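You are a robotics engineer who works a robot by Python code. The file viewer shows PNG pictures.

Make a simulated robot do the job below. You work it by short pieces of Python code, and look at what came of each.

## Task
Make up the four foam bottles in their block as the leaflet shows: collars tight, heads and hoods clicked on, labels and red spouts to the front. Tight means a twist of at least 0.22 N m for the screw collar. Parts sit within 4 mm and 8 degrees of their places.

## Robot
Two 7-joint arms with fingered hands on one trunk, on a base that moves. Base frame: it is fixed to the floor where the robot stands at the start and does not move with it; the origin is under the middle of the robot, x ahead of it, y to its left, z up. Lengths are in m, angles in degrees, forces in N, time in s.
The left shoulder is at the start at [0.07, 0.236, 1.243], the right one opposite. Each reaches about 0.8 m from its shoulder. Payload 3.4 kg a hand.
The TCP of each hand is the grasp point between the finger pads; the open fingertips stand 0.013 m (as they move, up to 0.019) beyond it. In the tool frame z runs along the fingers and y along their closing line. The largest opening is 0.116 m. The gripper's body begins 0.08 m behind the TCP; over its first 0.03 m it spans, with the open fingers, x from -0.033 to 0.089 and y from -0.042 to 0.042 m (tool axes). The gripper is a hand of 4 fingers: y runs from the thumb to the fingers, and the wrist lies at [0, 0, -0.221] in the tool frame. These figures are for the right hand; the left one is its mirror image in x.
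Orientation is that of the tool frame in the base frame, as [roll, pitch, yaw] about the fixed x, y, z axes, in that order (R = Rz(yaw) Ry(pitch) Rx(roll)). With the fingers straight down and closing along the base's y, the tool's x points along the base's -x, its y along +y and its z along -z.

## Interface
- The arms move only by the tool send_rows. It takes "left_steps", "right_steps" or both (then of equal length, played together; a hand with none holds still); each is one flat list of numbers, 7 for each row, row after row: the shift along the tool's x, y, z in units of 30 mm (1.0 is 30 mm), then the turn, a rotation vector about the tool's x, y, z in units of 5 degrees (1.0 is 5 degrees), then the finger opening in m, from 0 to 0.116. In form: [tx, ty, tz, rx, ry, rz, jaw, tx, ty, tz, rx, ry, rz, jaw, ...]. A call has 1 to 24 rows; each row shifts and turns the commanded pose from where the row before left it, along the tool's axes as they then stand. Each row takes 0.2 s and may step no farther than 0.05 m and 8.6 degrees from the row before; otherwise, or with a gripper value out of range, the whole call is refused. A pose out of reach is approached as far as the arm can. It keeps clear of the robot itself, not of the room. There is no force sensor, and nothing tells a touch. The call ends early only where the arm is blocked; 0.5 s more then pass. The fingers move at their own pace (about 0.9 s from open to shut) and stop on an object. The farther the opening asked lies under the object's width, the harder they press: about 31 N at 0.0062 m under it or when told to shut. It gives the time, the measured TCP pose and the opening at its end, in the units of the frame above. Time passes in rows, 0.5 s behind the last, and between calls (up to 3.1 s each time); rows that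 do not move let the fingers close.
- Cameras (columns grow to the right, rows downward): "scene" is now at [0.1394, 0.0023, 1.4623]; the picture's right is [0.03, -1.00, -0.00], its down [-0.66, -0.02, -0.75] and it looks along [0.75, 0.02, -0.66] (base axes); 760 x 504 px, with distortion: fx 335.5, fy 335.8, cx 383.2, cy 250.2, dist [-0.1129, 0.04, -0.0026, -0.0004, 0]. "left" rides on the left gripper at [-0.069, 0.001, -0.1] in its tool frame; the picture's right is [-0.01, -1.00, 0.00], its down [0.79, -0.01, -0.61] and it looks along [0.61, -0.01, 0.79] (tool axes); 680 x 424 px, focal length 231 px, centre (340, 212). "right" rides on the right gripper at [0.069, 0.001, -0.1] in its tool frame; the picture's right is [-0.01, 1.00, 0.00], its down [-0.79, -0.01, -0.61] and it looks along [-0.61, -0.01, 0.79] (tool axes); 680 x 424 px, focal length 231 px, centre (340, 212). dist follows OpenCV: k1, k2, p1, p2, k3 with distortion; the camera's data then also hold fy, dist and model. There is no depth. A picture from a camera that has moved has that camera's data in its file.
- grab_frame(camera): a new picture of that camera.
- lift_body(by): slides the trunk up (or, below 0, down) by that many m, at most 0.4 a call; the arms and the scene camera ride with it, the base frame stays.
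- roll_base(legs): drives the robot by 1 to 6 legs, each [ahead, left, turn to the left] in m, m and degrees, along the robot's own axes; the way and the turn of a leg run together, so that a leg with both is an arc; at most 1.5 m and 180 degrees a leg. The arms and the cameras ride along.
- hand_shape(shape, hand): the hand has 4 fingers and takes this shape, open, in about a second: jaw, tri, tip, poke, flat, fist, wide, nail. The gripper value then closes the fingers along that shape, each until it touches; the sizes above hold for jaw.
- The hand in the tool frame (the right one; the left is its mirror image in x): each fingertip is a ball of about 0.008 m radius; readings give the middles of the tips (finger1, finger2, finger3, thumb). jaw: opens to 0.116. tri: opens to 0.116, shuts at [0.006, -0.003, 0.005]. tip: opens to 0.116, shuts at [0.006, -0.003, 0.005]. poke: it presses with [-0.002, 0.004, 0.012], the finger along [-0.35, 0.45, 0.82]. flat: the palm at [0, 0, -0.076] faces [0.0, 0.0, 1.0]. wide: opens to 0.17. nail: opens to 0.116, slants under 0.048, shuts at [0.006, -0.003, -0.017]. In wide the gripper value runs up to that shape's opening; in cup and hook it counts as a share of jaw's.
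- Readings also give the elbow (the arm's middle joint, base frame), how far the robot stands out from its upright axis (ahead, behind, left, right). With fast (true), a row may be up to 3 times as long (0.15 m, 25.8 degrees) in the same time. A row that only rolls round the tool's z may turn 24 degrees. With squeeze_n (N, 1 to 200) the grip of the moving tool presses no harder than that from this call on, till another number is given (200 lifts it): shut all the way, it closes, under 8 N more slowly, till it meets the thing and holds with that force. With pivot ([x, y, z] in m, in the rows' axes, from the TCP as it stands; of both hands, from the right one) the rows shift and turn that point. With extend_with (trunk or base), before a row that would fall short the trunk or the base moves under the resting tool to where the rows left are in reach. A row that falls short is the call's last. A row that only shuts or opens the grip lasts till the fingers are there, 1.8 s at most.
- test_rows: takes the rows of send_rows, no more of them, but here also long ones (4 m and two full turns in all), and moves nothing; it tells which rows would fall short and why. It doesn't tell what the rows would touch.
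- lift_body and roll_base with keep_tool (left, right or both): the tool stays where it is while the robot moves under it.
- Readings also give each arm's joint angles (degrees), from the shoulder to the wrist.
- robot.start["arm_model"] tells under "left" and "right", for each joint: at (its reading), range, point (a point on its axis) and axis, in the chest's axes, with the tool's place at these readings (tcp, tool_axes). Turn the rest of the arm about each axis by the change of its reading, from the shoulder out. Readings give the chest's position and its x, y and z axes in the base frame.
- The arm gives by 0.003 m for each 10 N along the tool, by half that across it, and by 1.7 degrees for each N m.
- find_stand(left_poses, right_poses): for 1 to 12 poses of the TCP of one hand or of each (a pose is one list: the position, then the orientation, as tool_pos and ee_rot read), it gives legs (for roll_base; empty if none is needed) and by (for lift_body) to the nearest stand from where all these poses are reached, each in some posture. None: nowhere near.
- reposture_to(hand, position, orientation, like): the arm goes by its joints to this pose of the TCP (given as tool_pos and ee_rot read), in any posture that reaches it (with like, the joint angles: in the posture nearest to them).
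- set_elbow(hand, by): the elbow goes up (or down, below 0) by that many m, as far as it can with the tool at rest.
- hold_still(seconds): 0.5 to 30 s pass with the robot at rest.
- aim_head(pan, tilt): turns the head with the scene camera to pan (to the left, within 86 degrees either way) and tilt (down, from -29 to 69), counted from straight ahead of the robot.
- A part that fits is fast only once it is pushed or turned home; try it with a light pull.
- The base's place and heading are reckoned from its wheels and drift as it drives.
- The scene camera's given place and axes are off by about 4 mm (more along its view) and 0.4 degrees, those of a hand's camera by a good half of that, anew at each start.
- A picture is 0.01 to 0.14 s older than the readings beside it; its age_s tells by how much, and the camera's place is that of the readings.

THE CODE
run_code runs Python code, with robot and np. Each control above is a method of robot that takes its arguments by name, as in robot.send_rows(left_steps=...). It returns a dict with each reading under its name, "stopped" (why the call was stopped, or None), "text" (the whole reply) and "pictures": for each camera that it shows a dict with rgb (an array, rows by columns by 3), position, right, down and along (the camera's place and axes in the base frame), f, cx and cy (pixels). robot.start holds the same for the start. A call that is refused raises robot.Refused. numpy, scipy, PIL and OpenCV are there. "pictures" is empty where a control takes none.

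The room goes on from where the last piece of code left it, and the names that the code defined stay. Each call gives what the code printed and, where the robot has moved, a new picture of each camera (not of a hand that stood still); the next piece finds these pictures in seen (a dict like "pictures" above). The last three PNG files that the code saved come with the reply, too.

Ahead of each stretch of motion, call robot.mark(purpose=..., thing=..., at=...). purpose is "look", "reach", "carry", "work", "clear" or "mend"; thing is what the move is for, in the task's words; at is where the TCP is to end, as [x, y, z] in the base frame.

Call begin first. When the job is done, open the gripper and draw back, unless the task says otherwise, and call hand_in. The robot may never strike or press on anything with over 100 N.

Request:
begin()

```text
The code runs in /workdir/runs/start0.
t: 0.0
left_tool_pos: [0.3822, 0.1542, 1.2007]
left_ee_rot: [180.0, 0.0, -179.9]
left_opening: 0.116
left_shape: jaw
left_fingertips: [[-0.0187, 0.0659, 0.0053], [0.0193, 0.0656, 0.0052], [0.0189, -0.0657, 0.005], [-0.0193, -0.0666, 0.0055]]
left_joint angles: [111.3, 47.3, -79.9, 113.4, -65.6, 107.0, -18.8]
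left_elbow: [0.2618, 0.4193, 1.3268]
right_tool_pos: [0.5287, -0.2092, 1.1772]
right_ee_rot: [180.0, -0.2, 180.0]
right_opening: 0.116
right_shape: jaw
right_fingertips: [[0.0185, 0.0668, 0.0051], [-0.0193, 0.066, 0.0056], [-0.0184, -0.0653, 0.0056], [0.0192, -0.0658, 0.0053]]
right_joint angles: [104.6, 38.3, -83.5, 78.9, -81.4, 107.2, 132.5]
right_elbow: [0.2943, -0.3858, 1.306]
trunk travel left (down, up): [-0.75, 0.19]
robot x, y, heading: [0.0002, 0.004, 0.0]
stands out: [0.58, 0.263, 0.483, 0.451]
chest position: [0.0045, -0.0002, 1.2431]
chest axes: [[1.0, 0.0, -0.0029], [0.0, 1.0, 0.0], [0.0029, 0.0, 1.0]]
head pan, tilt: [1.6, 41.1]
at 0 s; pictures: scene, right, left
```

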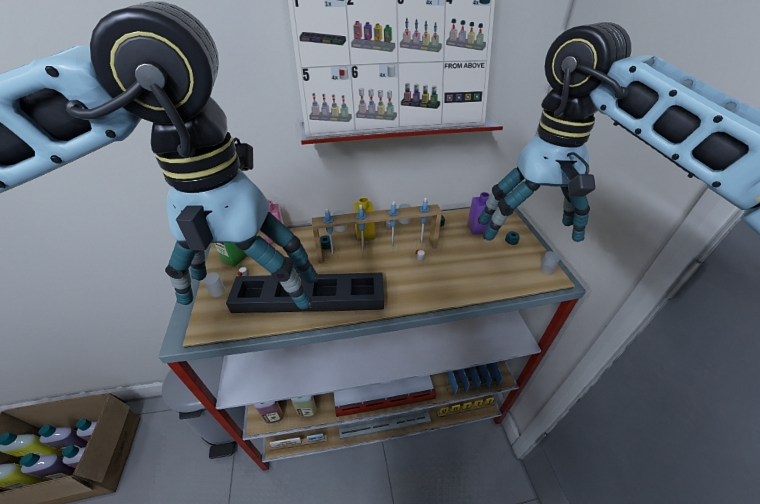

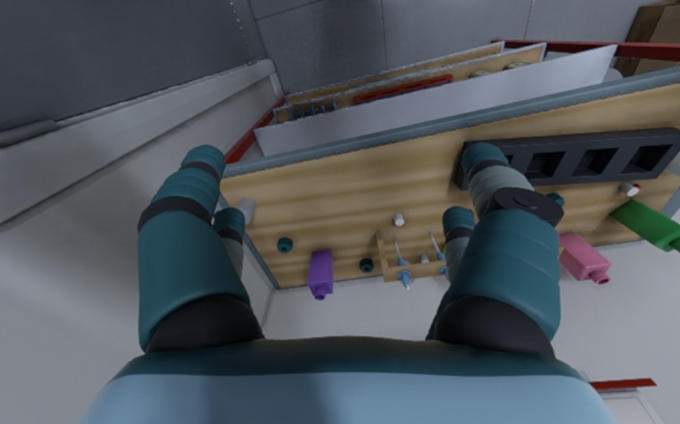

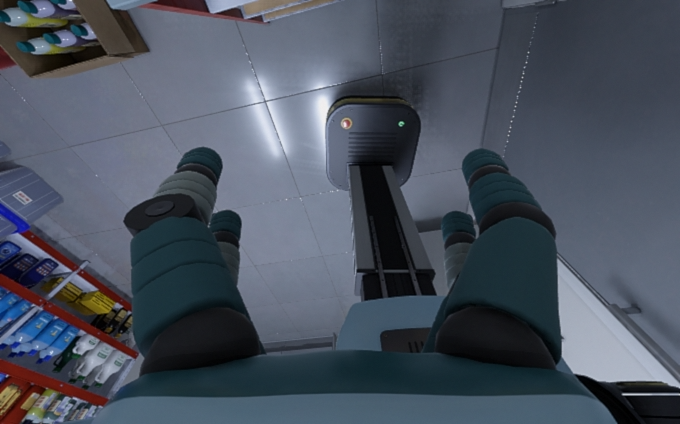

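```python
import numpy as np, cv2
from PIL import Image
s=robot.start
print(s.keys())
for k,v in s['pictures'].items():
    print(k,{a:b for a,b in v.items() if a!='rgb'})
print(s['arm_model'])
def crop(p,x0,y0,x1,y1,sc,name):
    im=Image.fromarray(p['rgb'][y0:y1,x0:x1]).resize(((x1-x0)*sc,(y1-y0)*sc),Image.LANCZOS); im.save(name)
P=s['pictures']['scene']
crop(P,280,0,510,145,5,'a.png')
crop(P,170,170,600,340,3,'b.png')
import os
print(os.getcwd(),os.listdir('.'))
```

```text
dict_keys(['stopped', 'text', 't', 'left_tool_pos', 'left_ee_rot', 'left_opening', 'left_shape', 'left_fingertips', 'left_joint angles', 'left_elbow', 'right_tool_pos', 'right_ee_rot', 'right_opening', 'right_shape', 'right_fingertips', 'right_joint angles', 'right_elbow', 'trunk travel left (down, up)', 'robot x, y, heading', 'stands out', 'chest position', 'chest axes', 'head pan, tilt', 'pictures', 'arm_model'])
scene {'position': array([0.1394, 0.0023, 1.4623]), 'right': array([ 2.730e-02, -9.996e-01, -1.000e-04]), 'down': array([-0.6597, -0.0179, -0.7513]), 'along': array([ 0.751 ,  0.0206, -0.6599]), 'f': 335.5, 'cx': 383.2, 'cy': 250.2, 'fy': 335.8, 'dist': array([-0.1129,  0.04  , -0.0026, -0.0004,  0.    ]), 'model': 'radial', 'age_s': 0.025}
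right {'position': array([ 0.4603, -0.208 ,  1.2764]), 'right': array([7.4e-03, 1.0e+00, 2.0e-04]), 'down': array([ 0.7966, -0.0061,  0.6046]), 'along': array([ 0.6045, -0.0044, -0.7966]), 'f': 231.3, 'cx': 340.0, 'cy': 212.0, 'age_s': 0.033}
left {'position': array([0.4498, 0.1557, 1.3006]), 'right': array([ 1.100e-02, -9.999e-01,  1.000e-04]), 'down': array([-0.7937, -0.0087,  0.6083]), 'along': array([-0.6082, -0.0067, -0.7938]), 'f': 231.3, 'cx': 340.0, 'cy': 212.0, 'age_s': 0.027}
{'left': {'at': [111.33, 47.33, -79.89, 113.43, -65.63, 106.99, -18.77], 'range': [[-66.0, 170.0], [-23.0, 147.0], [-147.0, 147.0], [2.0, 144.0], [-164.0, 164.0], [-115.0, 115.0], [-172.0, 172.0]], 'point': [[0.0663, 0.1692, 0.0003], [0.0663, 0.2361, 0.0003], [0.1181, 0.2965, 0.0207], [0.2563, 0.4181, 0.0805], [0.3097, 0.342, 0.1205], [0.3733, 0.1553, 0.1813], [0.3736, 0.1552, 0.1263]], 'axis': [[0.0, -1.0, 0.0], [-0.3665, 0.0, 0.9304], [-0.6306, -0.7352, -0.2484], [0.4809, -0.119, -0.8687], [-0.3081, 0.9046, -0.2945], [0.9462, 0.3237, 0.0045], [-0.005, 0.0008, 1.0]], 'slides': [False, False, False, False, False, False, False], 'tcp': [0.3744, 0.1551, -0.0401], 'tool_axes': [[-1.0, -0.002, -0.005], [-0.002, 1.0, -0.0008], [0.005, -0.0008, -1.0]]}, 'right': {'at': [104.62, 38.27, -83.51, 78.87, -81.45, 107.24, 132.54], 'range': [[-66.0, 170.0], [-23.0, 147.0], [-147.0, 147.0], [2.0, 144.0], [-164.0, 164.0], [-115.0, 115.0], [-172.0, 172.0]], 'point': [[0.0663, -0.1691, 0.0003], [0.0663, -0.236, 0.0003], [0.1286, -0.2869, 0.0167], [0.2902, -0.3831, 0.0627], [0.3766, -0.3421, 0.096], [0.5215, -0.2088, 0.1579], [0.5218, -0.2088, 0.1029]], 'axis': [[0.0, -1.0, 0.0], [0.2552, 0.0, -0.9669], [0.7591, -0.6193, 0.2004], [-0.3212, -0.0887, 0.9428], [0.7021, 0.6458, 0.3], [-0.6762, 0.7367, -0.0034],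 [0.005, 0.0, -1.0]], 'slides': [False, False, False, False, False, False, False], 'tcp': [0.5226, -0.2088, -0.0635], 'tool_axes': [[-1.0, -0.0002, -0.005], [-0.0002, 1.0, 0.0], [0.005, 0.0, -1.0]]}}
/workdir/runs/start0 ['now.json', '.link', '.new', 'a.png', '.mark', '.shown', 'printed.txt', 'pics', 'b.png']
at 0 s; pictures: a.png, b.png
```

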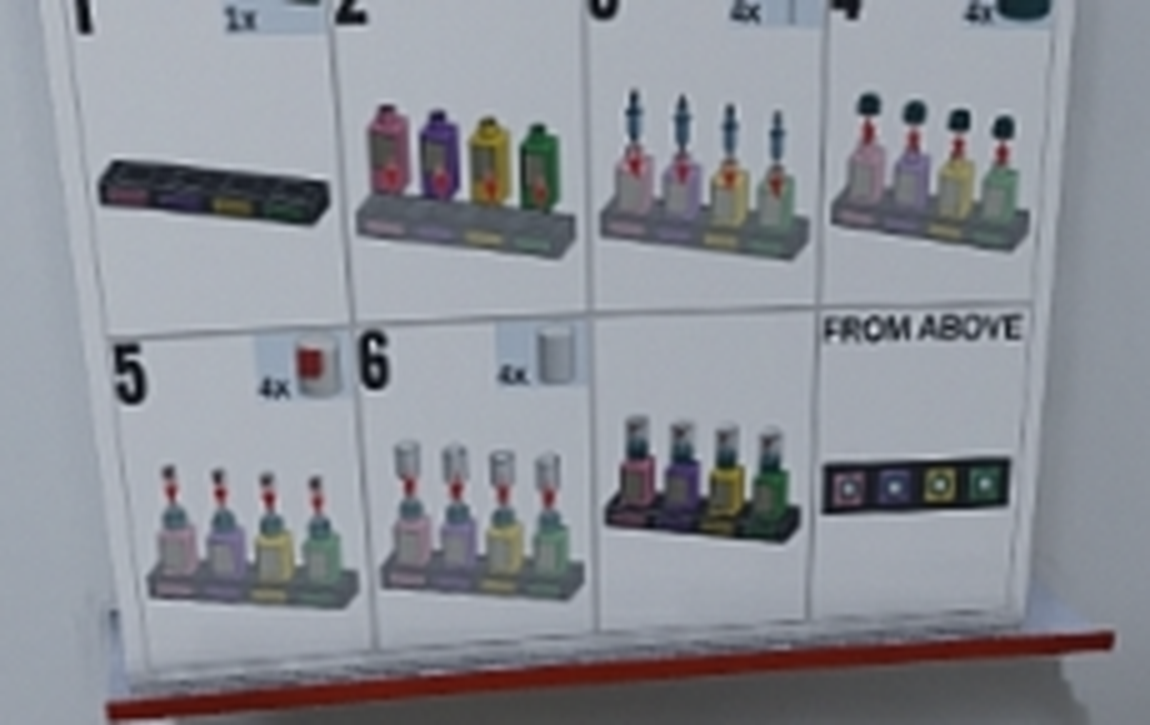

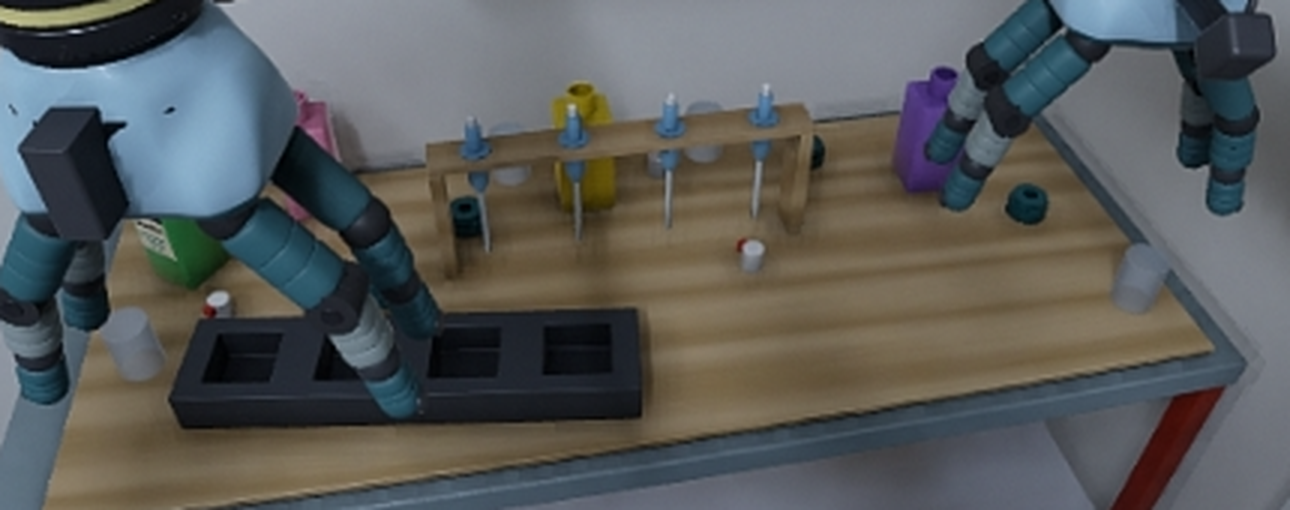

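```python
robot.mark(purpose="look", thing="leaflet", at=s['right_tool_pos'])
r=robot.aim_head(pan=0,tilt=10)
print(r['text'])
P1=r['pictures']['scene'] if r['pictures'] else robot.grab_frame(camera='scene')['pictures']['scene']
print({a:b for a,b in P1.items() if a!='rgb'})
Image.fromarray(P1['rgb']).save('a.png')
print(os.listdir('pics'))
```

```text
t: 1.4
left_tool_pos: [0.3819, 0.1541, 1.2007]
left_ee_rot: [180.0, -0.1, -179.9]
left_opening: 0.116
left_shape: jaw
left_fingertips: [[-0.0187, 0.0659, 0.0053], [0.0193, 0.0656, 0.0052], [0.0189, -0.0657, 0.005], [-0.0193, -0.0666, 0.0055]]
left_joint angles: [111.3, 47.3, -79.9, 113.5, -65.6, 107.0, -18.7]
left_elbow: [0.2618, 0.4193, 1.3268]
right_tool_pos: [0.5285, -0.2093, 1.177]
right_ee_rot: [180.0, -0.2, 180.0]
right_opening: 0.116
right_shape: jaw
right_fingertips: [[0.0185, 0.0668, 0.0051], [-0.0193, 0.066, 0.0056], [-0.0184, -0.0653, 0.0056], [0.0192, -0.0658, 0.0053]]
right_joint angles: [104.6, 38.3, -83.5, 78.9, -81.4, 107.3, 132.5]
right_elbow: [0.2943, -0.3858, 1.306]
trunk travel left (down, up): [-0.75, 0.19]
robot x, y, heading: [0.0002, 0.004, 0.0]
stands out: [0.58, 0.263, 0.483, 0.452]
chest position: [0.0046, -0.0002, 1.2431]
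chest axes: [[1.0, 0.0, -0.0029], [0.0, 1.0, 0.0], [0.0029, 0.0, 1.0]]
head pan, tilt: [0.0, 9.9]
{'position': array([ 1.4860e-01, -1.0000e-04,  1.5123e+00]), 'right': array([-3.e-04, -1.e+00,  0.e+00]), 'down': array([-1.753e-01,  1.000e-04, -9.845e-01]), 'along': array([ 9.845e-01, -3.000e-04, -1.753e-01]), 'f': 335.5, 'cx': 383.2, 'cy': 250.2, 'fy': 335.8, 'dist': array([-0.1129,  0.04  , -0.0026, -0.0004,  0.    ]), 'model': 'radial', 'age_s': 0.016}
['001_scene.png', '001_right.png', '000_scene.png', '000_left.json', '001_right.json', '000_left.png', '000_scene.json', '003_scene.json', '003_scene.png', '000_right.png', '001_left.png', '001_left.json', '001_scene.json', '000_right.json']
at 1 s; pictures: scene, a.png
```

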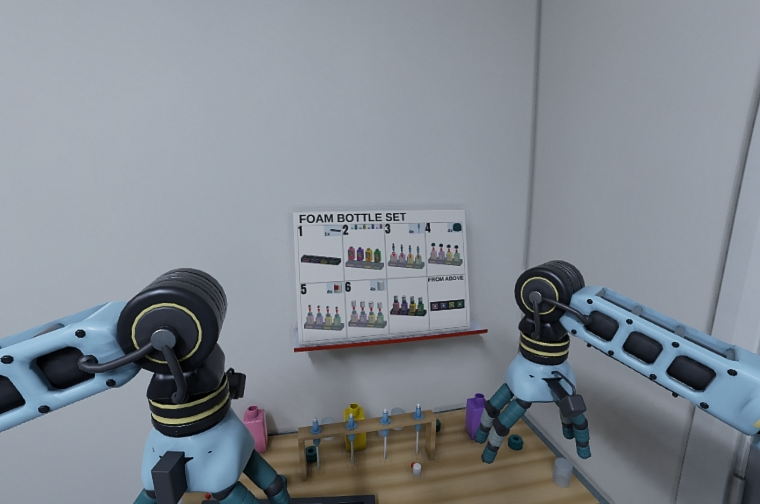

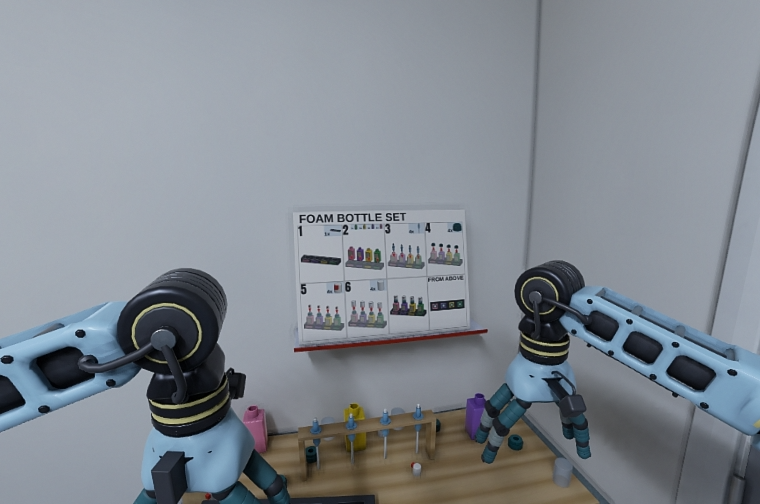

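```python
crop(P1,285,200,495,355,6,'a.png')
crop(P1,200,380,600,504,4,'b.png')
crop(s['pictures']['right'],200,110,680,310,3,'c.png')
```

```text
at 1 s; pictures: a.png, b.png, c.png
```

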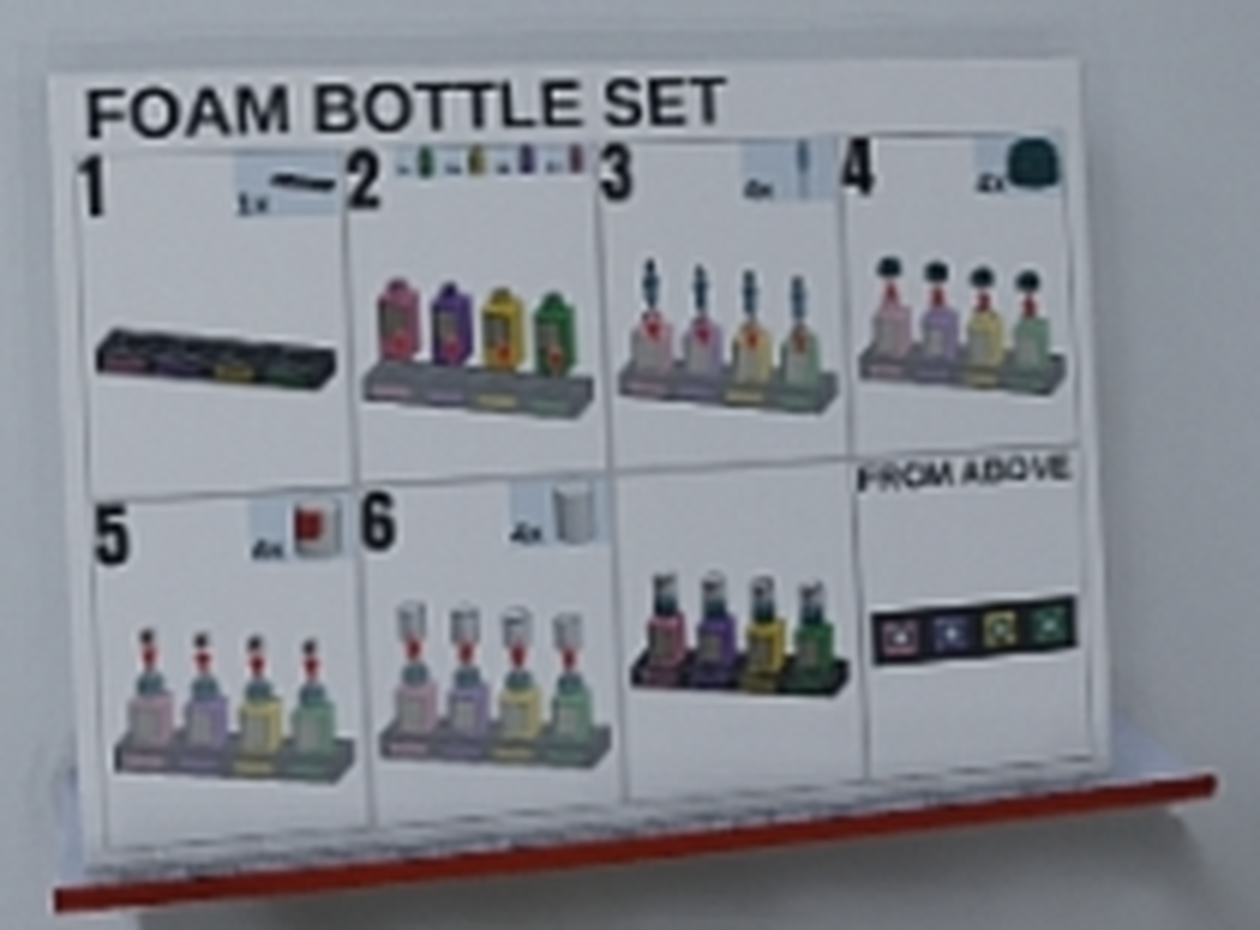

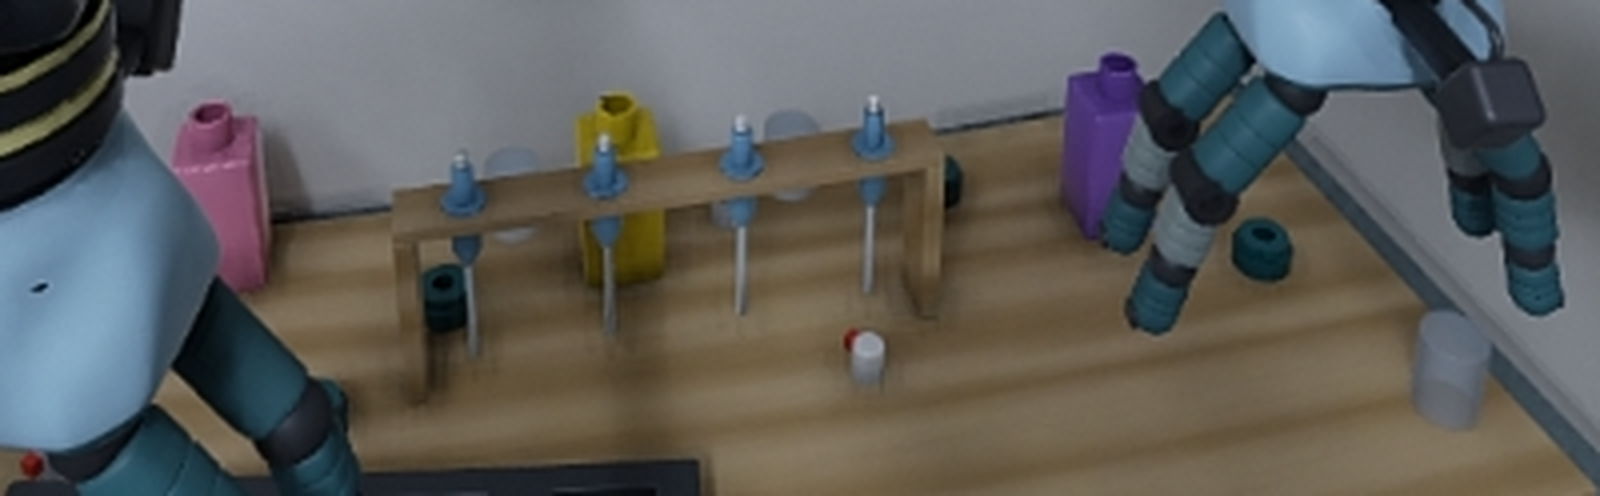

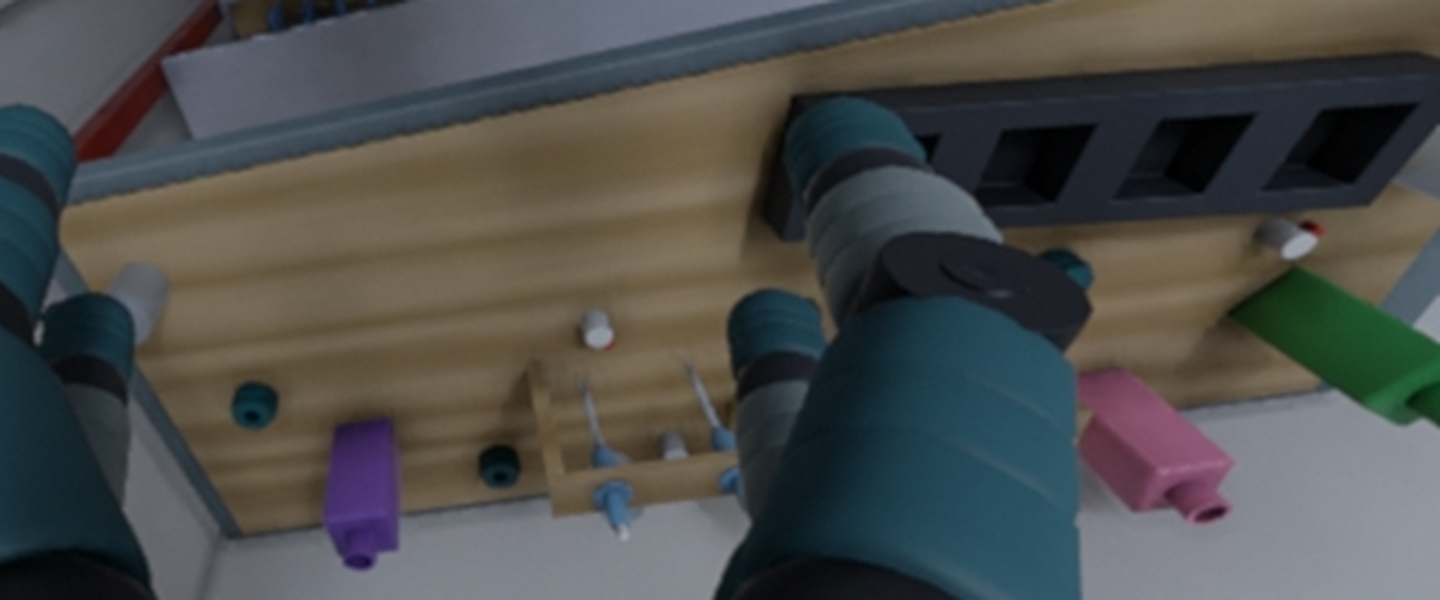

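```python
from scipy.spatial.transform import Rotation as Rot
from scipy.optimize import least_squares
def Kof(p): return np.array([[p['f'],0,p['cx']],[0,p.get('fy',p['f']),p['cy']],[0,0,1.]])
def Dof(p): return np.array(p.get('dist',np.zeros(5)),float)
def Rc(p):
    M=np.array([p['right'],p['down'],p['along']],float).T
    U,_,Vt=np.linalg.svd(M); return U@Vt
def ray(p,u,v):
    n=cv2.undistortPointsIter(np.array([[[u,v]]],float),Kof(p),Dof(p),None,None,(3,50,1e-9))[0,0]
    d=Rc(p)@np.array([n[0],n[1],1.]); return np.array(p['position'],float),d/np.linalg.norm(d)
def onz(p,u,v,z):
    o,d=ray(p,u,v); return o+d*(z-o[2])/d[2]
def proj(p,X):
    X=np.atleast_2d(np.array(X,float)); c=(X-p['position'])@Rc(p)
    uv,_=cv2.projectPoints(c,np.zeros(3),np.zeros(3),Kof(p),Dof(p)); uv=uv[:,0]
    return uv[0] if len(uv)==1 else uv
def tri(*obs):
    A=np.zeros((3,3));b=np.zeros(3)
    for p,u,v in obs:
        o,d=ray(p,u,v); M=np.eye(3)-np.outer(d,d); A+=M;b+=M@o
    X=np.linalg.solve(A,b)
    return X,[np.round(proj(p,X)-[u,v],1) for p,u,v in obs]
np.set_printoptions(precision=4,suppress=True,linewidth=150)
S0=s['pictures']['scene'];R0=s['pictures']['right']
def c2(x0,y0,sc): return lambda a,b:(x0+(a+.5)/sc-.5,y0+(b+.5)/sc-.5)
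fb=c2(170,170,3); fr=c2(200,110,3); f1=c2(200,380,4)
print('head top',tri((S0,*fb(753,249)),(R0,*fr(598,337)),(P1,*f1(868,346))))
print('head2 top',tri((S0,*fb(219,298)),(R0,*fr(1299,246))))
print('collar top',tri((S0,*fb(1028,193)),(R0,*fr(254,416)),(P1,*f1(1263,234))))
print('purple neck',tri((S0,*fb(944,74)),(R0,*fr(359,560)),(P1,*f1(1119,62))))
print('pink neck',tri((R0,*fr(1209,513)),(P1,*f1(211,111))))
print('pump4 tip',tri((S0,*fb(766,87)),(R0,*fr(624,535)),(P1,*f1(874,99))))
print('table corner',tri((S0,*fb(1213,351)),(R0,*fr(62,208))))
print('block corner fl',tri((S0,*fb(171,396)),(R0,*fr(1440,68))))
print('block corner br',tri((S0,*fb(637,309)),(R0,*fr(785,240))))
print('block corner bl',tri((S0,*fb(198,321)),(R0,*fr(1370,205))))
```

```text
head top (array([ 0.7919, -0.0783,  0.8828]), [array([ 0.4, -0. ]), array([0.5, 1.4]), array([0. , 1.5])])
head2 top (array([0.7073, 0.364 , 0.8919]), [array([0.1, 0.3]), array([0.2, 0.4])])
collar top (array([ 0.8768, -0.3448,  0.8815]), [array([1.1, 0.5]), array([1.1, 2. ]), array([0.2, 1.4])])
purple neck (array([ 0.9479, -0.2605,  0.9663]), [array([0.4, 0.1]), array([-0.2,  1.5]), array([-0.5,  1.2])])
pink neck (array([0.8608, 0.3225, 0.9886]), [array([0.4, 1.3]), array([-0.1,  1.1])])
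pump4 tip (array([ 0.8441, -0.0821,  1.0149]), [array([ 0.3, -0.2]), array([0. , 1.2]), array([-0.4,  1.3])])
table corner (array([ 0.6766, -0.4405,  0.8838]), [array([-0.4, -0. ]), array([-0.5, -0.1])])
block corner fl (array([0.5959, 0.3609, 0.8924]), [array([0.9, 2.6]), array([2.4, 3.1])])
block corner br (array([0.6931, 0.0198, 0.9042]), [array([0.2, 0.5]), array([0.3, 0.6])])
block corner bl (array([0.6692, 0.3645, 0.905 ]), [array([0., 0.]), array([0., 0.])])
at 1 s; pictures: none, as the robot has not moved
```

```python
def topmap(p,z,xr=(0.45,1.1),yr=(-0.55,0.6),res=0.001,name=None,grid=0.1):
    xs=np.arange(xr[1],xr[0],-res); ys=np.arange(yr[1],yr[0],-res)
    X,Y=np.meshgrid(xs,ys,indexing='ij')
    pts=np.stack([X.ravel(),Y.ravel(),np.full(X.size,z)],1)
    uv=proj(p,pts).reshape(X.shape+(2,)).astype(np.float32)
    im=cv2.remap(p['rgb'],uv[...,0],uv[...,1],cv2.INTER_CUBIC).copy()
    if grid:
        for x in np.arange(np.ceil(xr[0]/grid)*grid,xr[1],grid):
            r=int(round((xr[1]-x)/res)); cv2.line(im,(0,r),(im.shape[1],r),(255,255,0),1); cv2.putText(im,'%.2f'%x,(2,r-2),0,0.4,(255,0,0),1)
        for y in np.arange(np.ceil(yr[0]/grid)*grid,yr[1],grid):
            c=int(round((yr[1]-y)/res)); cv2.line(im,(c,0),(c,im.shape[0]),(255,255,0),1); cv2.putText(im,'%.2f'%y,(c+2,12),0,0.4,(255,0,0),1)
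    if name: Image.fromarray(im).save(name)
    return im
topmap(S0,0.86,name='a.png'); topmap(R0,0.86,name='b.png')
crop(s['pictures']['left'],260,60,480,300,3,'c.png')
L0=s['pictures']['left']
for u,v in [(326,130),(420,130),(372,96),(372,190)]: print(onz(L0,u,v,0.2),onz(L0,u,v,0.3))
```

```text
[0.0927 0.2177 0.2   ] [0.1252 0.2121 0.3   ]
[ 0.0976 -0.2254  0.2   ] [ 0.1296 -0.1908  0.3   ]
[0.2408 0.0147 0.2   ] [0.2598 0.0276 0.3   ]
[-0.2367 -0.0307  0.2   ] [-0.1743 -0.0138  0.3   ]
at 1 s; pictures: a.png, b.png, c.png
```

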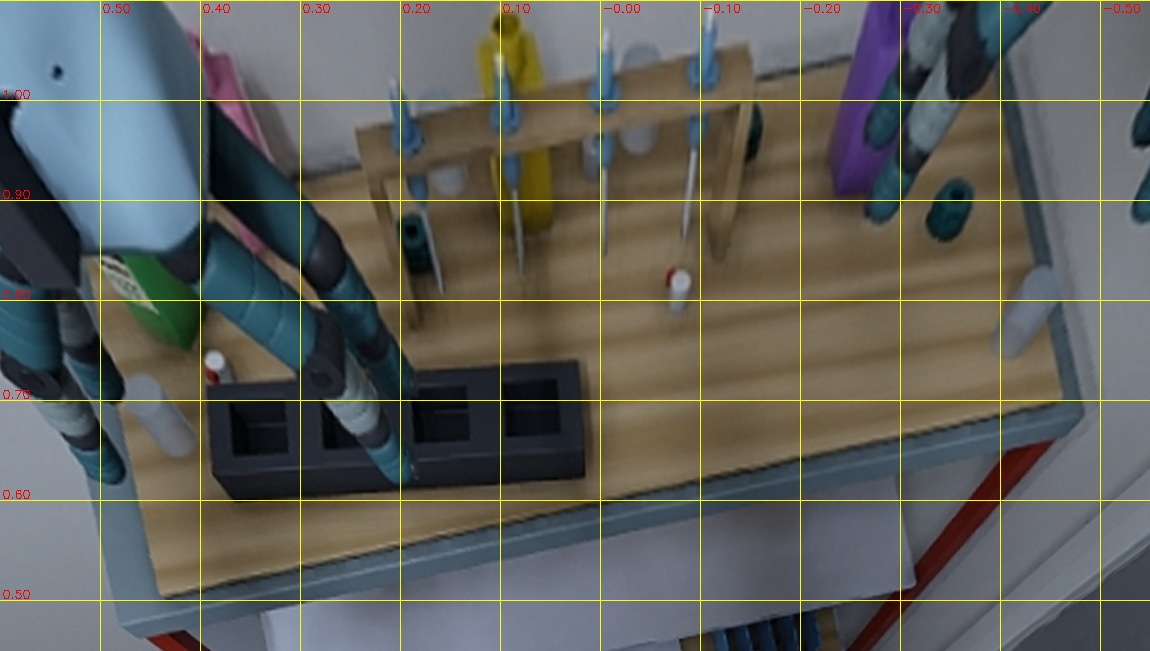

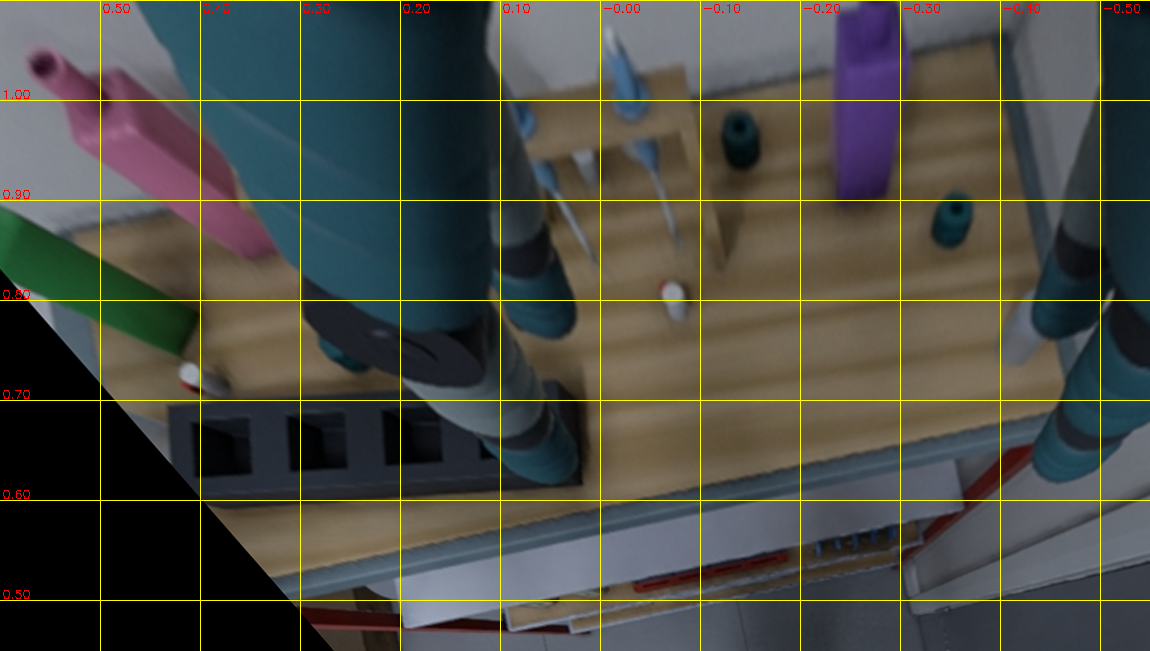

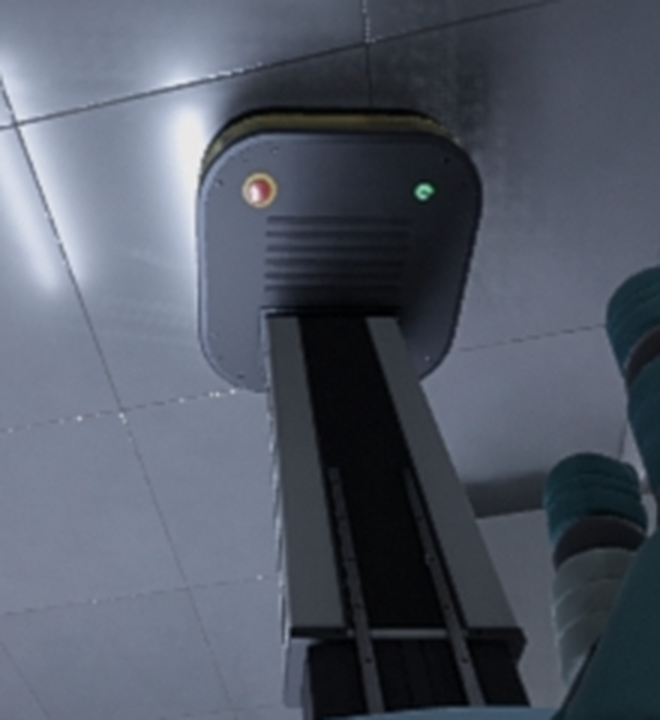

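```python
th=np.radians(12.2); N=np.array([np.cos(th),np.sin(th),0]); Tt=np.array([-np.sin(th),np.cos(th),0])
def nt(X): X=np.array(X); return np.array([X@N,X@Tt,X[2]])
def W(n,t,z): return N*n+Tt*t+np.array([0,0,z])
for nm,u,v,z in [('footL',266,468,0),('footR',497,421,0),('edgeL',160,358,0.865),('edgeR',584,291,0.865),('wallfloorR',520,457,0),('wallfloorL',130,399,0),('door',548,430,0)]:
    print(nm,onz(S0,u,v,z),nt(onz(S0,u,v,z)))
print('ledge R',tri((S0,503,127),(P1,487,330),(R0,655,383)))
print('ledge R',nt(tri((S0,503,127),(P1,487,330))[0]))
X,e=tri((S0,302,142),(P1,294,350),(R0,655,383));print('ledge L',nt(X),e)
X,e=tri((S0,503,128),(P1,487,331));print(nt(X),e)
AM=s['arm_model']
def mkT(R,p):
    T=np.eye(4);T[:3,:3]=R;T[:3,3]=p;return T
def orth(M):
    U,_,Vt=np.linalg.svd(M); return U@Vt
def fk(h,q,allp=False):
    m=AM[h];T=np.eye(4);pts=[];axs=[]
    for i in range(7):
        a=np.array(m['axis'][i]);a=a/np.linalg.norm(a);p=np.array(m['point'][i])
        pts.append(T[:3,:3]@p+T[:3,3]);axs.append(T[:3,:3]@a)
        R=Rot.from_rotvec(a*np.radians(q[i]-m['at'][i])).as_matrix()
        T=T@mkT(R,p-R@p)
    T=T@mkT(orth(np.array(m['tool_axes']).T),m['tcp'])
    return (T,np.array(pts),np.array(axs)) if allp else T
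def ik(h,Tg,q0,it=80):
    q=np.array(q0,float);lo,hi=np.array(AM[h]['range']).T
    for k in range(it):
        T,p,a=fk(h,q,True)
        e=np.r_[Tg[:3,3]-T[:3,3],0.3*Rot.from_matrix(Tg[:3,:3]@T[:3,:3].T).as_rotvec()]
        if np.linalg.norm(e)<2e-4: break
        J=np.vstack([np.cross(a,T[:3,3]-p).T,0.3*a.T])
        for _ in range(3):
            dq=J.T@np.linalg.solve(J@J.T+1e-4*np.eye(6),e)
            bad=((q<=lo+1.01)&(dq<0))|((q>=hi-1.01)&(dq>0))
            if not bad.any(): break
            J[:,bad]=0
        dq=np.degrees(dq); dq*=min(1,15/max(1e-9,abs(dq).max()))
        q=np.clip(q+dq,lo+1,hi-1)
    return q,np.linalg.norm(e)
for h in ('left','right'):
    T,p,a=fk(h,np.zeros(7),True);print(h,T,p,a,sep='\n')
```

```text
footL [0.4942 0.472  0.    ] [0.5828 0.3569 0.    ]
footR [ 0.7044 -0.4713  0.    ] [ 0.5889 -0.6095  0.    ]
edgeL [0.4695 0.4704 0.865 ] [0.5583 0.3605 0.865 ]
edgeR [ 0.6797 -0.476   0.865 ] [ 0.5638 -0.6089  0.865 ]
wallfloorR [ 0.5585 -0.5359  0.    ] [ 0.4327 -0.6418  0.    ]
wallfloorL [0.7311 1.1827 0.    ] [0.9646 1.0015 0.    ]
door [ 0.6635 -0.6837  0.    ] [ 0.5041 -0.8085  0.    ]
ledge R (array([ 0.5458, -0.1346,  1.2991]), [array([-1.7,  8.7]), array([-1. , 27.4]), array([198.9, 394.3])])
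ledge R [ 0.8797 -0.469   1.1559]
ledge L [0.8401 0.0171 1.1714] [array([ 0. , -0.8]), array([0. , 0.2]), array([-0.5, -1.2])]
[ 0.875  -0.4666  1.1553] [array([-0.4, -0.1]), array([0.4, 0.1])]
left
[[ 0.0001  1.      0.003   0.0687]
 [ 1.     -0.0001  0.      0.2361]
 [ 0.      0.003  -1.     -0.7981]
 [ 0.      0.      0.      1.    ]]
[[ 0.0663  0.1692  0.0003]
 [ 0.0663  0.2361  0.0003]
 [ 0.0665  0.2361 -0.0818]
 [ 0.0958  0.2361 -0.2732]
 [ 0.0674  0.2361 -0.3703]
 [ 0.068   0.236  -0.5767]
 [ 0.0682  0.236  -0.6317]]
[[ 0.     -1.      0.    ]
 [ 1.      0.      0.003 ]
 [-0.003   0.      1.    ]
 [-0.     -1.      0.0001]
 [-0.003   0.      1.    ]
 [-0.0001 -1.      0.    ]
 [-0.003  -0.      1.    ]]
right
[[-0.0001  1.      0.0029  0.0686]
 [ 1.      0.0001  0.     -0.236 ]
 [ 0.      0.0029 -1.     -0.7982]
 [ 0.      0.      0.      1.    ]]
[[ 0.0663 -0.1691  0.0003]
 [ 0.0663 -0.236   0.0003]
 [ 0.0665 -0.2361 -0.0818]
 [ 0.0957 -0.236  -0.2732]
 [ 0.0674 -0.236  -0.3704]
 [ 0.068  -0.236  -0.5768]
 [ 0.0681 -0.236  -0.6318]]
[[ 0.     -1.      0.    ]
 [-1.      0.     -0.0029]
 [ 0.0029  0.0001 -1.    ]
 [ 0.0001 -1.     -0.0001]
 [ 0.0028  0.0001 -1.    ]
 [ 0.0001 -1.     -0.    ]
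 [ 0.0029  0.     -1.    ]]
at 1 s; pictures: none, as the robot has not moved
```

```python
from scipy.spatial.transform import Slerp
import pickle
def Rrpy(e): return Rot.from_euler('xyz',e,degrees=True).as_matrix()
def Rz(a): return Rot.from_euler('z',a,degrees=True).as_matrix()
def dirv(a): a=np.radians(a); return np.array([np.cos(a),np.sin(a),0])
def Rtool(h,az,tilt=0,taz=192.2):
    x=dirv(az)*(1 if h=='right' else -1); z=np.array([0,0,-1.]); R=np.array([x,np.cross(z,x),z]).T
    return Rot.from_rotvec(np.cross([0,0,1.],dirv(taz))*np.radians(tilt)).as_matrix()@R
last=r
CMD={h:[np.array(s[h+'_tool_pos']),Rrpy(s[h+'_ee_rot']),0.116] for h in('left','right')}
def meas(h,r=None):
    r=r or last; return np.array(r[h+'_tool_pos']),Rrpy(r[h+'_ee_rot'])
def resync(*hs):
    for h in hs: CMD[h][0],CMD[h][1]=meas(h)
def dense(start,wps,rad=0.04):
    # wps: (pos,R,jaw[,vmax]) ; corners rounded
    P=[start]+[[np.array(w[0],float),w[1],w[2]] for w in wps]; V=[(w[3] if len(w)>3 else 0.045) for w in wps]
    def itp(a,b,u): return [a[0]+(b[0]-a[0])*u, a[1]@Rot.from_rotvec(Rot.from_matrix(a[1].T@b[1]).as_rotvec()*u).as_matrix(), a[2]+(b[2]-a[2])*u]
    L=[max(np.linalg.norm(P[i+1][0]-P[i][0]),1e-6) for i in range(len(wps))]
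    out=[];vs=[];u0=0
    for i in range(len(wps)):
        if i<len(wps)-1:
            rr=rad[i] if np.ndim(rad) else rad
            ua=min(0.45,rr/L[i]);ub=min(0.45,rr/L[i+1])
        else: ua=ub=0
        for u in np.linspace(u0,1-ua,40): out.append(itp(P[i],P[i+1],u));vs.append(V[i])
        if ua>0:
            A=itp(P[i],P[i+1],1-ua);B=itp(P[i+1],P[i+2],ub)
            for u in np.linspace(0,1,20)[1:-1]: out.append(itp(itp(A,P[i+1],u),itp(P[i+1],B,u),u));vs.append(V[i] if u<.5 else V[i+1])
        u0=ub
    return out,vs,itp
def sample(start,wps,rad=0.04,wmax=8.0,n=None):
    D,vs,itp=dense(start,wps,rad)
    c=[0]
    for i in range(1,len(D)):
        c.append(c[-1]+max(np.linalg.norm(D[i][0]-D[i-1][0])/vs[i],np.degrees(Rot.from_matrix(D[i-1][1].T@D[i][1]).magnitude())/wmax,1e-9))
    c=np.array(c)
    m=max(1,int(np.ceil(c[-1]+ (0.9 if c[-1]>1.5 else -1e-6))))
    if n: m=max(m,n)
    w=np.ones(m)
    if m>2: w[0]=0.6;w[-1]=0.5
    u=np.cumsum(w)/w.sum()*c[-1]; out=[]
    for x in u:
        i=int(np.clip(np.searchsorted(c,x),1,len(c)-1)); out.append(itp(D[i-1],D[i],min(1,(x-c[i-1])/(c[i]-c[i-1]))))
    return out
def torows(start,poses):
    rows=[];a=start
    for b in poses:
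        rows.append(list(a[1].T@(b[0]-a[0])/0.03)+list(np.degrees(Rot.from_matrix(a[1].T@b[1]).as_rotvec())/5)+[float(np.clip(b[2],0,0.17))]);a=b
    return rows
def flat(rows): return [round(float(x),6) for r_ in rows for x in r_]
LOG=[]
def report(r,hs):
    for h in hs:
        p,R=meas(h,r)
        print(h,'pos',p,'nt',nt(p),'err mm',np.round((p-CMD[h][0])*1000,1),'rot err',np.round(np.degrees(Rot.from_matrix(R@CMD[h][1].T).as_rotvec()),2),'open',r[h+'_opening'],'q',r[h+'_joint angles'],'elbow nt',nt(r[h+'_elbow']))
    print('t',r['t'],'stopped',r['stopped'],'chest',r['chest position'])
def play(paths,quiet=False,**kw):
    global last
    n=max(len(p) for p in paths.values())
    for h in paths: paths[h]=paths[h]+[paths[h][-1]]*(n-len(paths[h]))
    k=int(np.ceil(n/24)); sz=int(np.ceil(n/k))
    for i in range(0,n,sz):
        a={h+'_steps':flat(torows(CMD[h],paths[h][i:i+sz])) for h in paths}
        r=robot.send_rows(**a,**kw); last=r; LOG.append(r)
        for h in paths: CMD[h]=list(paths[h][min(i+sz,n)-1])
        if r['stopped'] or 'short' in r['text']:
            print('!!',r['text']); break
    if not quiet: report(r,paths.keys())
    return r
def go(left=None,right=None,rad=0.04,wmax=8.0,**kw):
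    w={h:x for h,x in(('left',left),('right',right)) if x}
    n=max(len(sample(CMD[h],w[h],rad,wmax)) for h in w)
    return play({h:sample(CMD[h],w[h],rad,wmax,n) for h in w},**kw)
def test(left=None,right=None,rad=0.04):
    w={h:x for h,x in(('left',left),('right',right)) if x}
    for h in w:
        ps=sample(CMD[h],w[h],rad)
        if len(ps)>24: ps=[ps[int(round(i))] for i in np.linspace(len(ps)/24-1,len(ps)-1,24)]
        t=robot.test_rows(**{h+'_steps':flat(torows(CMD[h],ps))}); print(h,t['text'])
def grab(cam):
    p=robot.grab_frame(camera=cam)['pictures'][cam]; return p
robot.mark(purpose="reach",thing="bottles on the bench",at=[0.40,-0.33,1.18])
test(right=[([0.40,-0.33,1.18],Rtool('right',180),0.116)])
go(right=[([0.40,-0.33,1.18],Rtool('right',180),0.116)])
R1=last['pictures']['right'];S1=last['pictures']['scene']
```

```text
right every row is in reach
right fingertips at the last pose, as now bent (base frame): [[0.38, -0.264, 1.174], [0.418, -0.264, 1.174], [0.418, -0.396, 1.174], [0.38, -0.396, 1.174]]
right pos [ 0.3998 -0.3294  1.1799] nt [ 0.3212 -0.4064  1.1799] err mm [-0.2  0.6 -0.1] rot err [ 0.   0.2 -0. ] open 0.116 q [109.5, 73.4, -82.7, 110.8, -74.7, 111.9, 130.7] elbow nt [ 0.0606 -0.5163  1.2843]
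t 3.6 stopped None chest [0.002, -0.0013, 1.2431]
Traceback (most recent call last):
  File "code7", line 87, in <module>
    R1=last['pictures']['right'];S1=last['pictures']['scene']
       ~~~~~~~~~~~~~~~~^^^^^^^^^
KeyError: 'right'
at 4 s; pictures: scene, right
```

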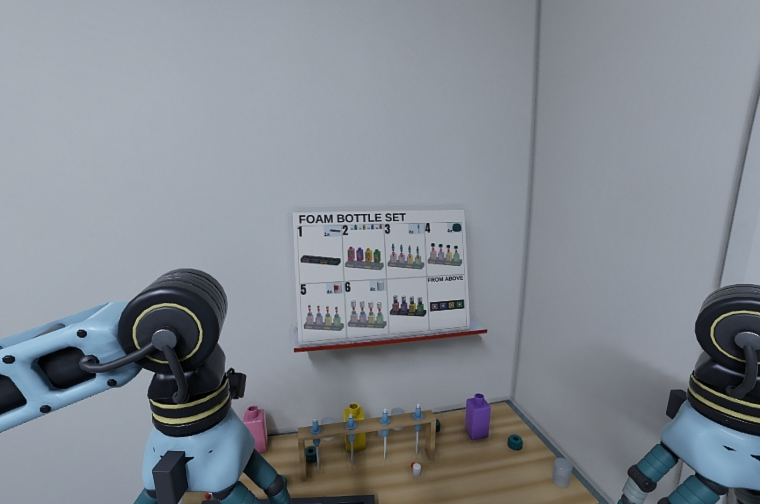

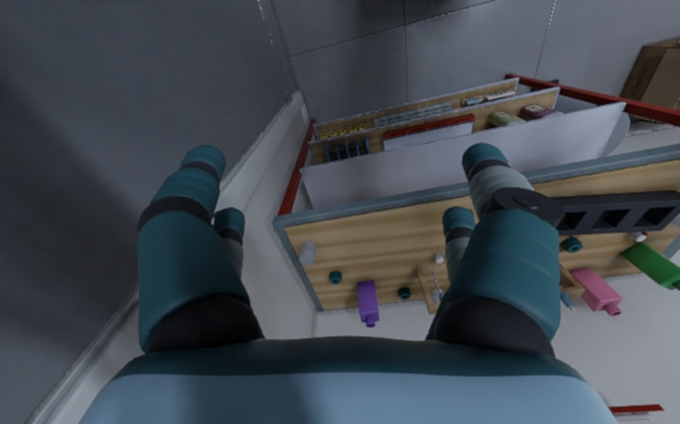

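```python
R1=seen['right'];S1=seen['scene']
print(last['stands out'])
robot.mark(purpose="reach",thing="bottles on the bench",at=[0.73,-0.2,1.18])
r=robot.roll_base(legs=[[0.268,0.012,12.2]])
print(r['text'])
r=robot.aim_head(pan=-5,tilt=55); last=r
resync('left','right')
print(r['head pan, tilt'],r['robot x, y, heading'])
```

```text
[0.477, 0.263, 0.483, 0.557]
t: 5.9
left_tool_pos: [0.5968, 0.2723, 1.2012]
left_ee_rot: [180.0, 0.0, -167.6]
left_opening: 0.116
left_shape: jaw
left_fingertips: [[-0.0187, 0.0659, 0.0053], [0.0193, 0.0656, 0.0052], [0.0189, -0.0657, 0.005], [-0.0193, -0.0666, 0.0055]]
left_joint angles: [111.3, 47.3, -79.9, 113.4, -65.6, 107.0, -18.8]
left_elbow: [0.4281, 0.5062, 1.3255]
right_tool_pos: [0.7193, -0.1955, 1.1808]
right_ee_rot: [179.9, 0.2, -167.6]
right_opening: 0.116
right_shape: jaw
right_fingertips: [[0.0185, 0.0668, 0.0051], [-0.0193, 0.066, 0.0056], [-0.0184, -0.0653, 0.0056], [0.0192, -0.0658, 0.0053]]
right_joint angles: [109.5, 73.8, -82.6, 111.3, -74.7, 111.8, 130.8]
right_elbow: [0.5244, -0.3989, 1.2837]
trunk travel left (down, up): [-0.75, 0.19]
robot x, y, heading: [0.2634, 0.0409, 12.3]
stands out: [0.474, 0.263, 0.482, 0.557]
chest position: [0.261, 0.0415, 1.2434]
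chest axes: [[0.9771, 0.2127, -0.0004], [-0.2127, 0.9771, 0.0007], [0.0006, -0.0005, 1.0]]
head pan, tilt: [0.0, 9.9]
[-5.0, 55.0] [0.2634, 0.0409, 12.3]
at 7 s; pictures: scene, right, left
```

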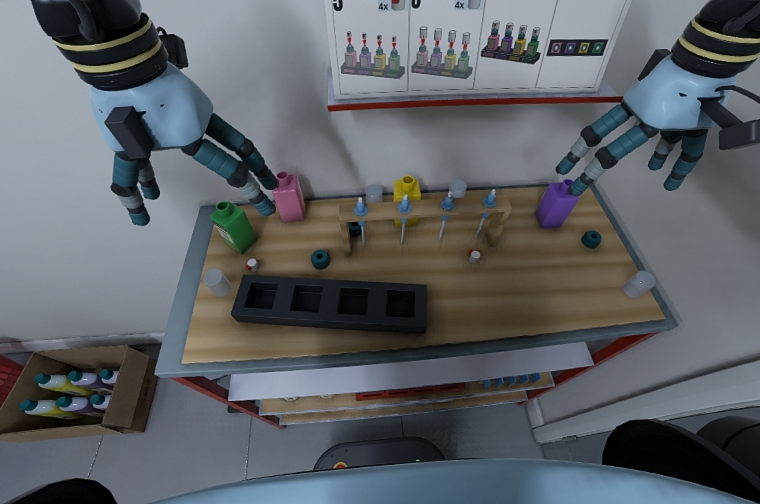

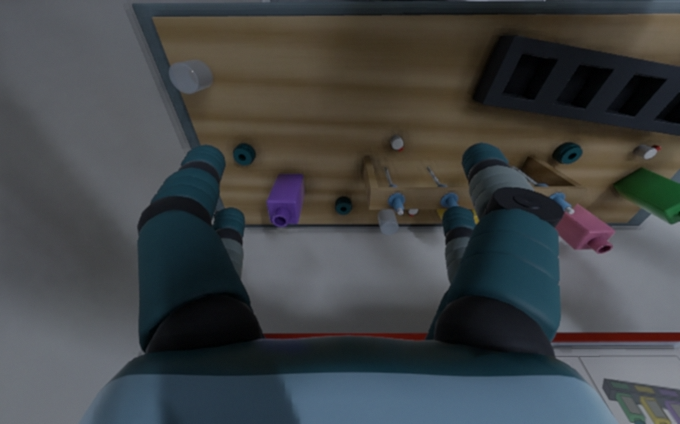

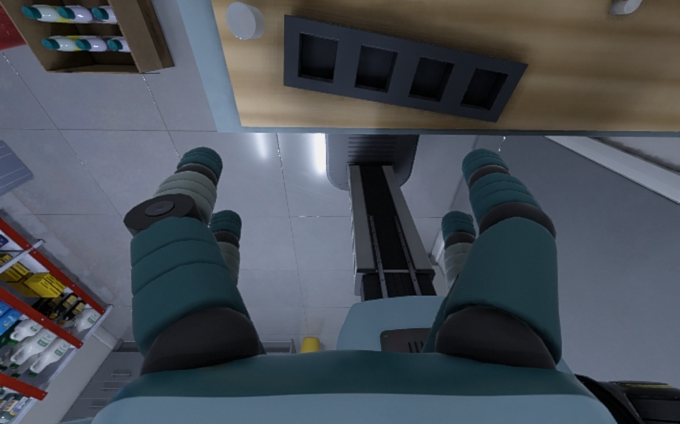

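```python
S2,R2,L2=seen['scene'],seen['right'],seen['left']
def crop(p,x0,y0,x1,y1,sc,name,gam=1.0,grid=0,pts=None,lines=None):
    a=p['rgb'][y0:y1,x0:x1]
    if gam!=1: a=(255*(a/255.)**gam).astype(np.uint8)
    im=np.array(Image.fromarray(a).resize((a.shape[1]*sc,a.shape[0]*sc),Image.BICUBIC))
    tf=lambda u,v:(int(round(((u-x0+.5)*sc-.5)*16)),int(round(((v-y0+.5)*sc-.5)*16)))
    if grid:
        for u in range(-(-x0//grid)*grid,x1,grid):
            c=int((u-x0+.5)*sc);cv2.line(im,(c,0),(c,8),(255,255,0),1);cv2.putText(im,str(u),(c-10,20),0,0.4,(255,255,0),1)
        for v in range(-(-y0//grid)*grid,y1,grid):
            c=int((v-y0+.5)*sc);cv2.line(im,(0,c),(8,c),(255,255,0),1);cv2.putText(im,str(v),(10,c+4),0,0.4,(255,255,0),1)
    if pts is not None:
        for u,v in np.atleast_2d(proj(p,pts)): cv2.circle(im,tf(u,v),32,(255,0,0),-1,cv2.LINE_AA,4)
    for l in (lines or []):
        uv=np.atleast_2d(proj(p,l))
        if np.abs(uv).max()>5000: continue
        cv2.polylines(im,[np.array([tf(*x) for x in uv],np.int32)],False,(255,60,0),1,cv2.LINE_AA,4)
    if name: Image.fromarray(im).save(name)
    return im
crop(S2,190,160,440,345,6,'a.png',0.7)
crop(S2,420,160,670,310,6,'b.png',0.7)
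crop(R2,150,20,680,270,3,'c.png',0.7)
```

```text
at 7 s; pictures: a.png, b.png, c.png
```

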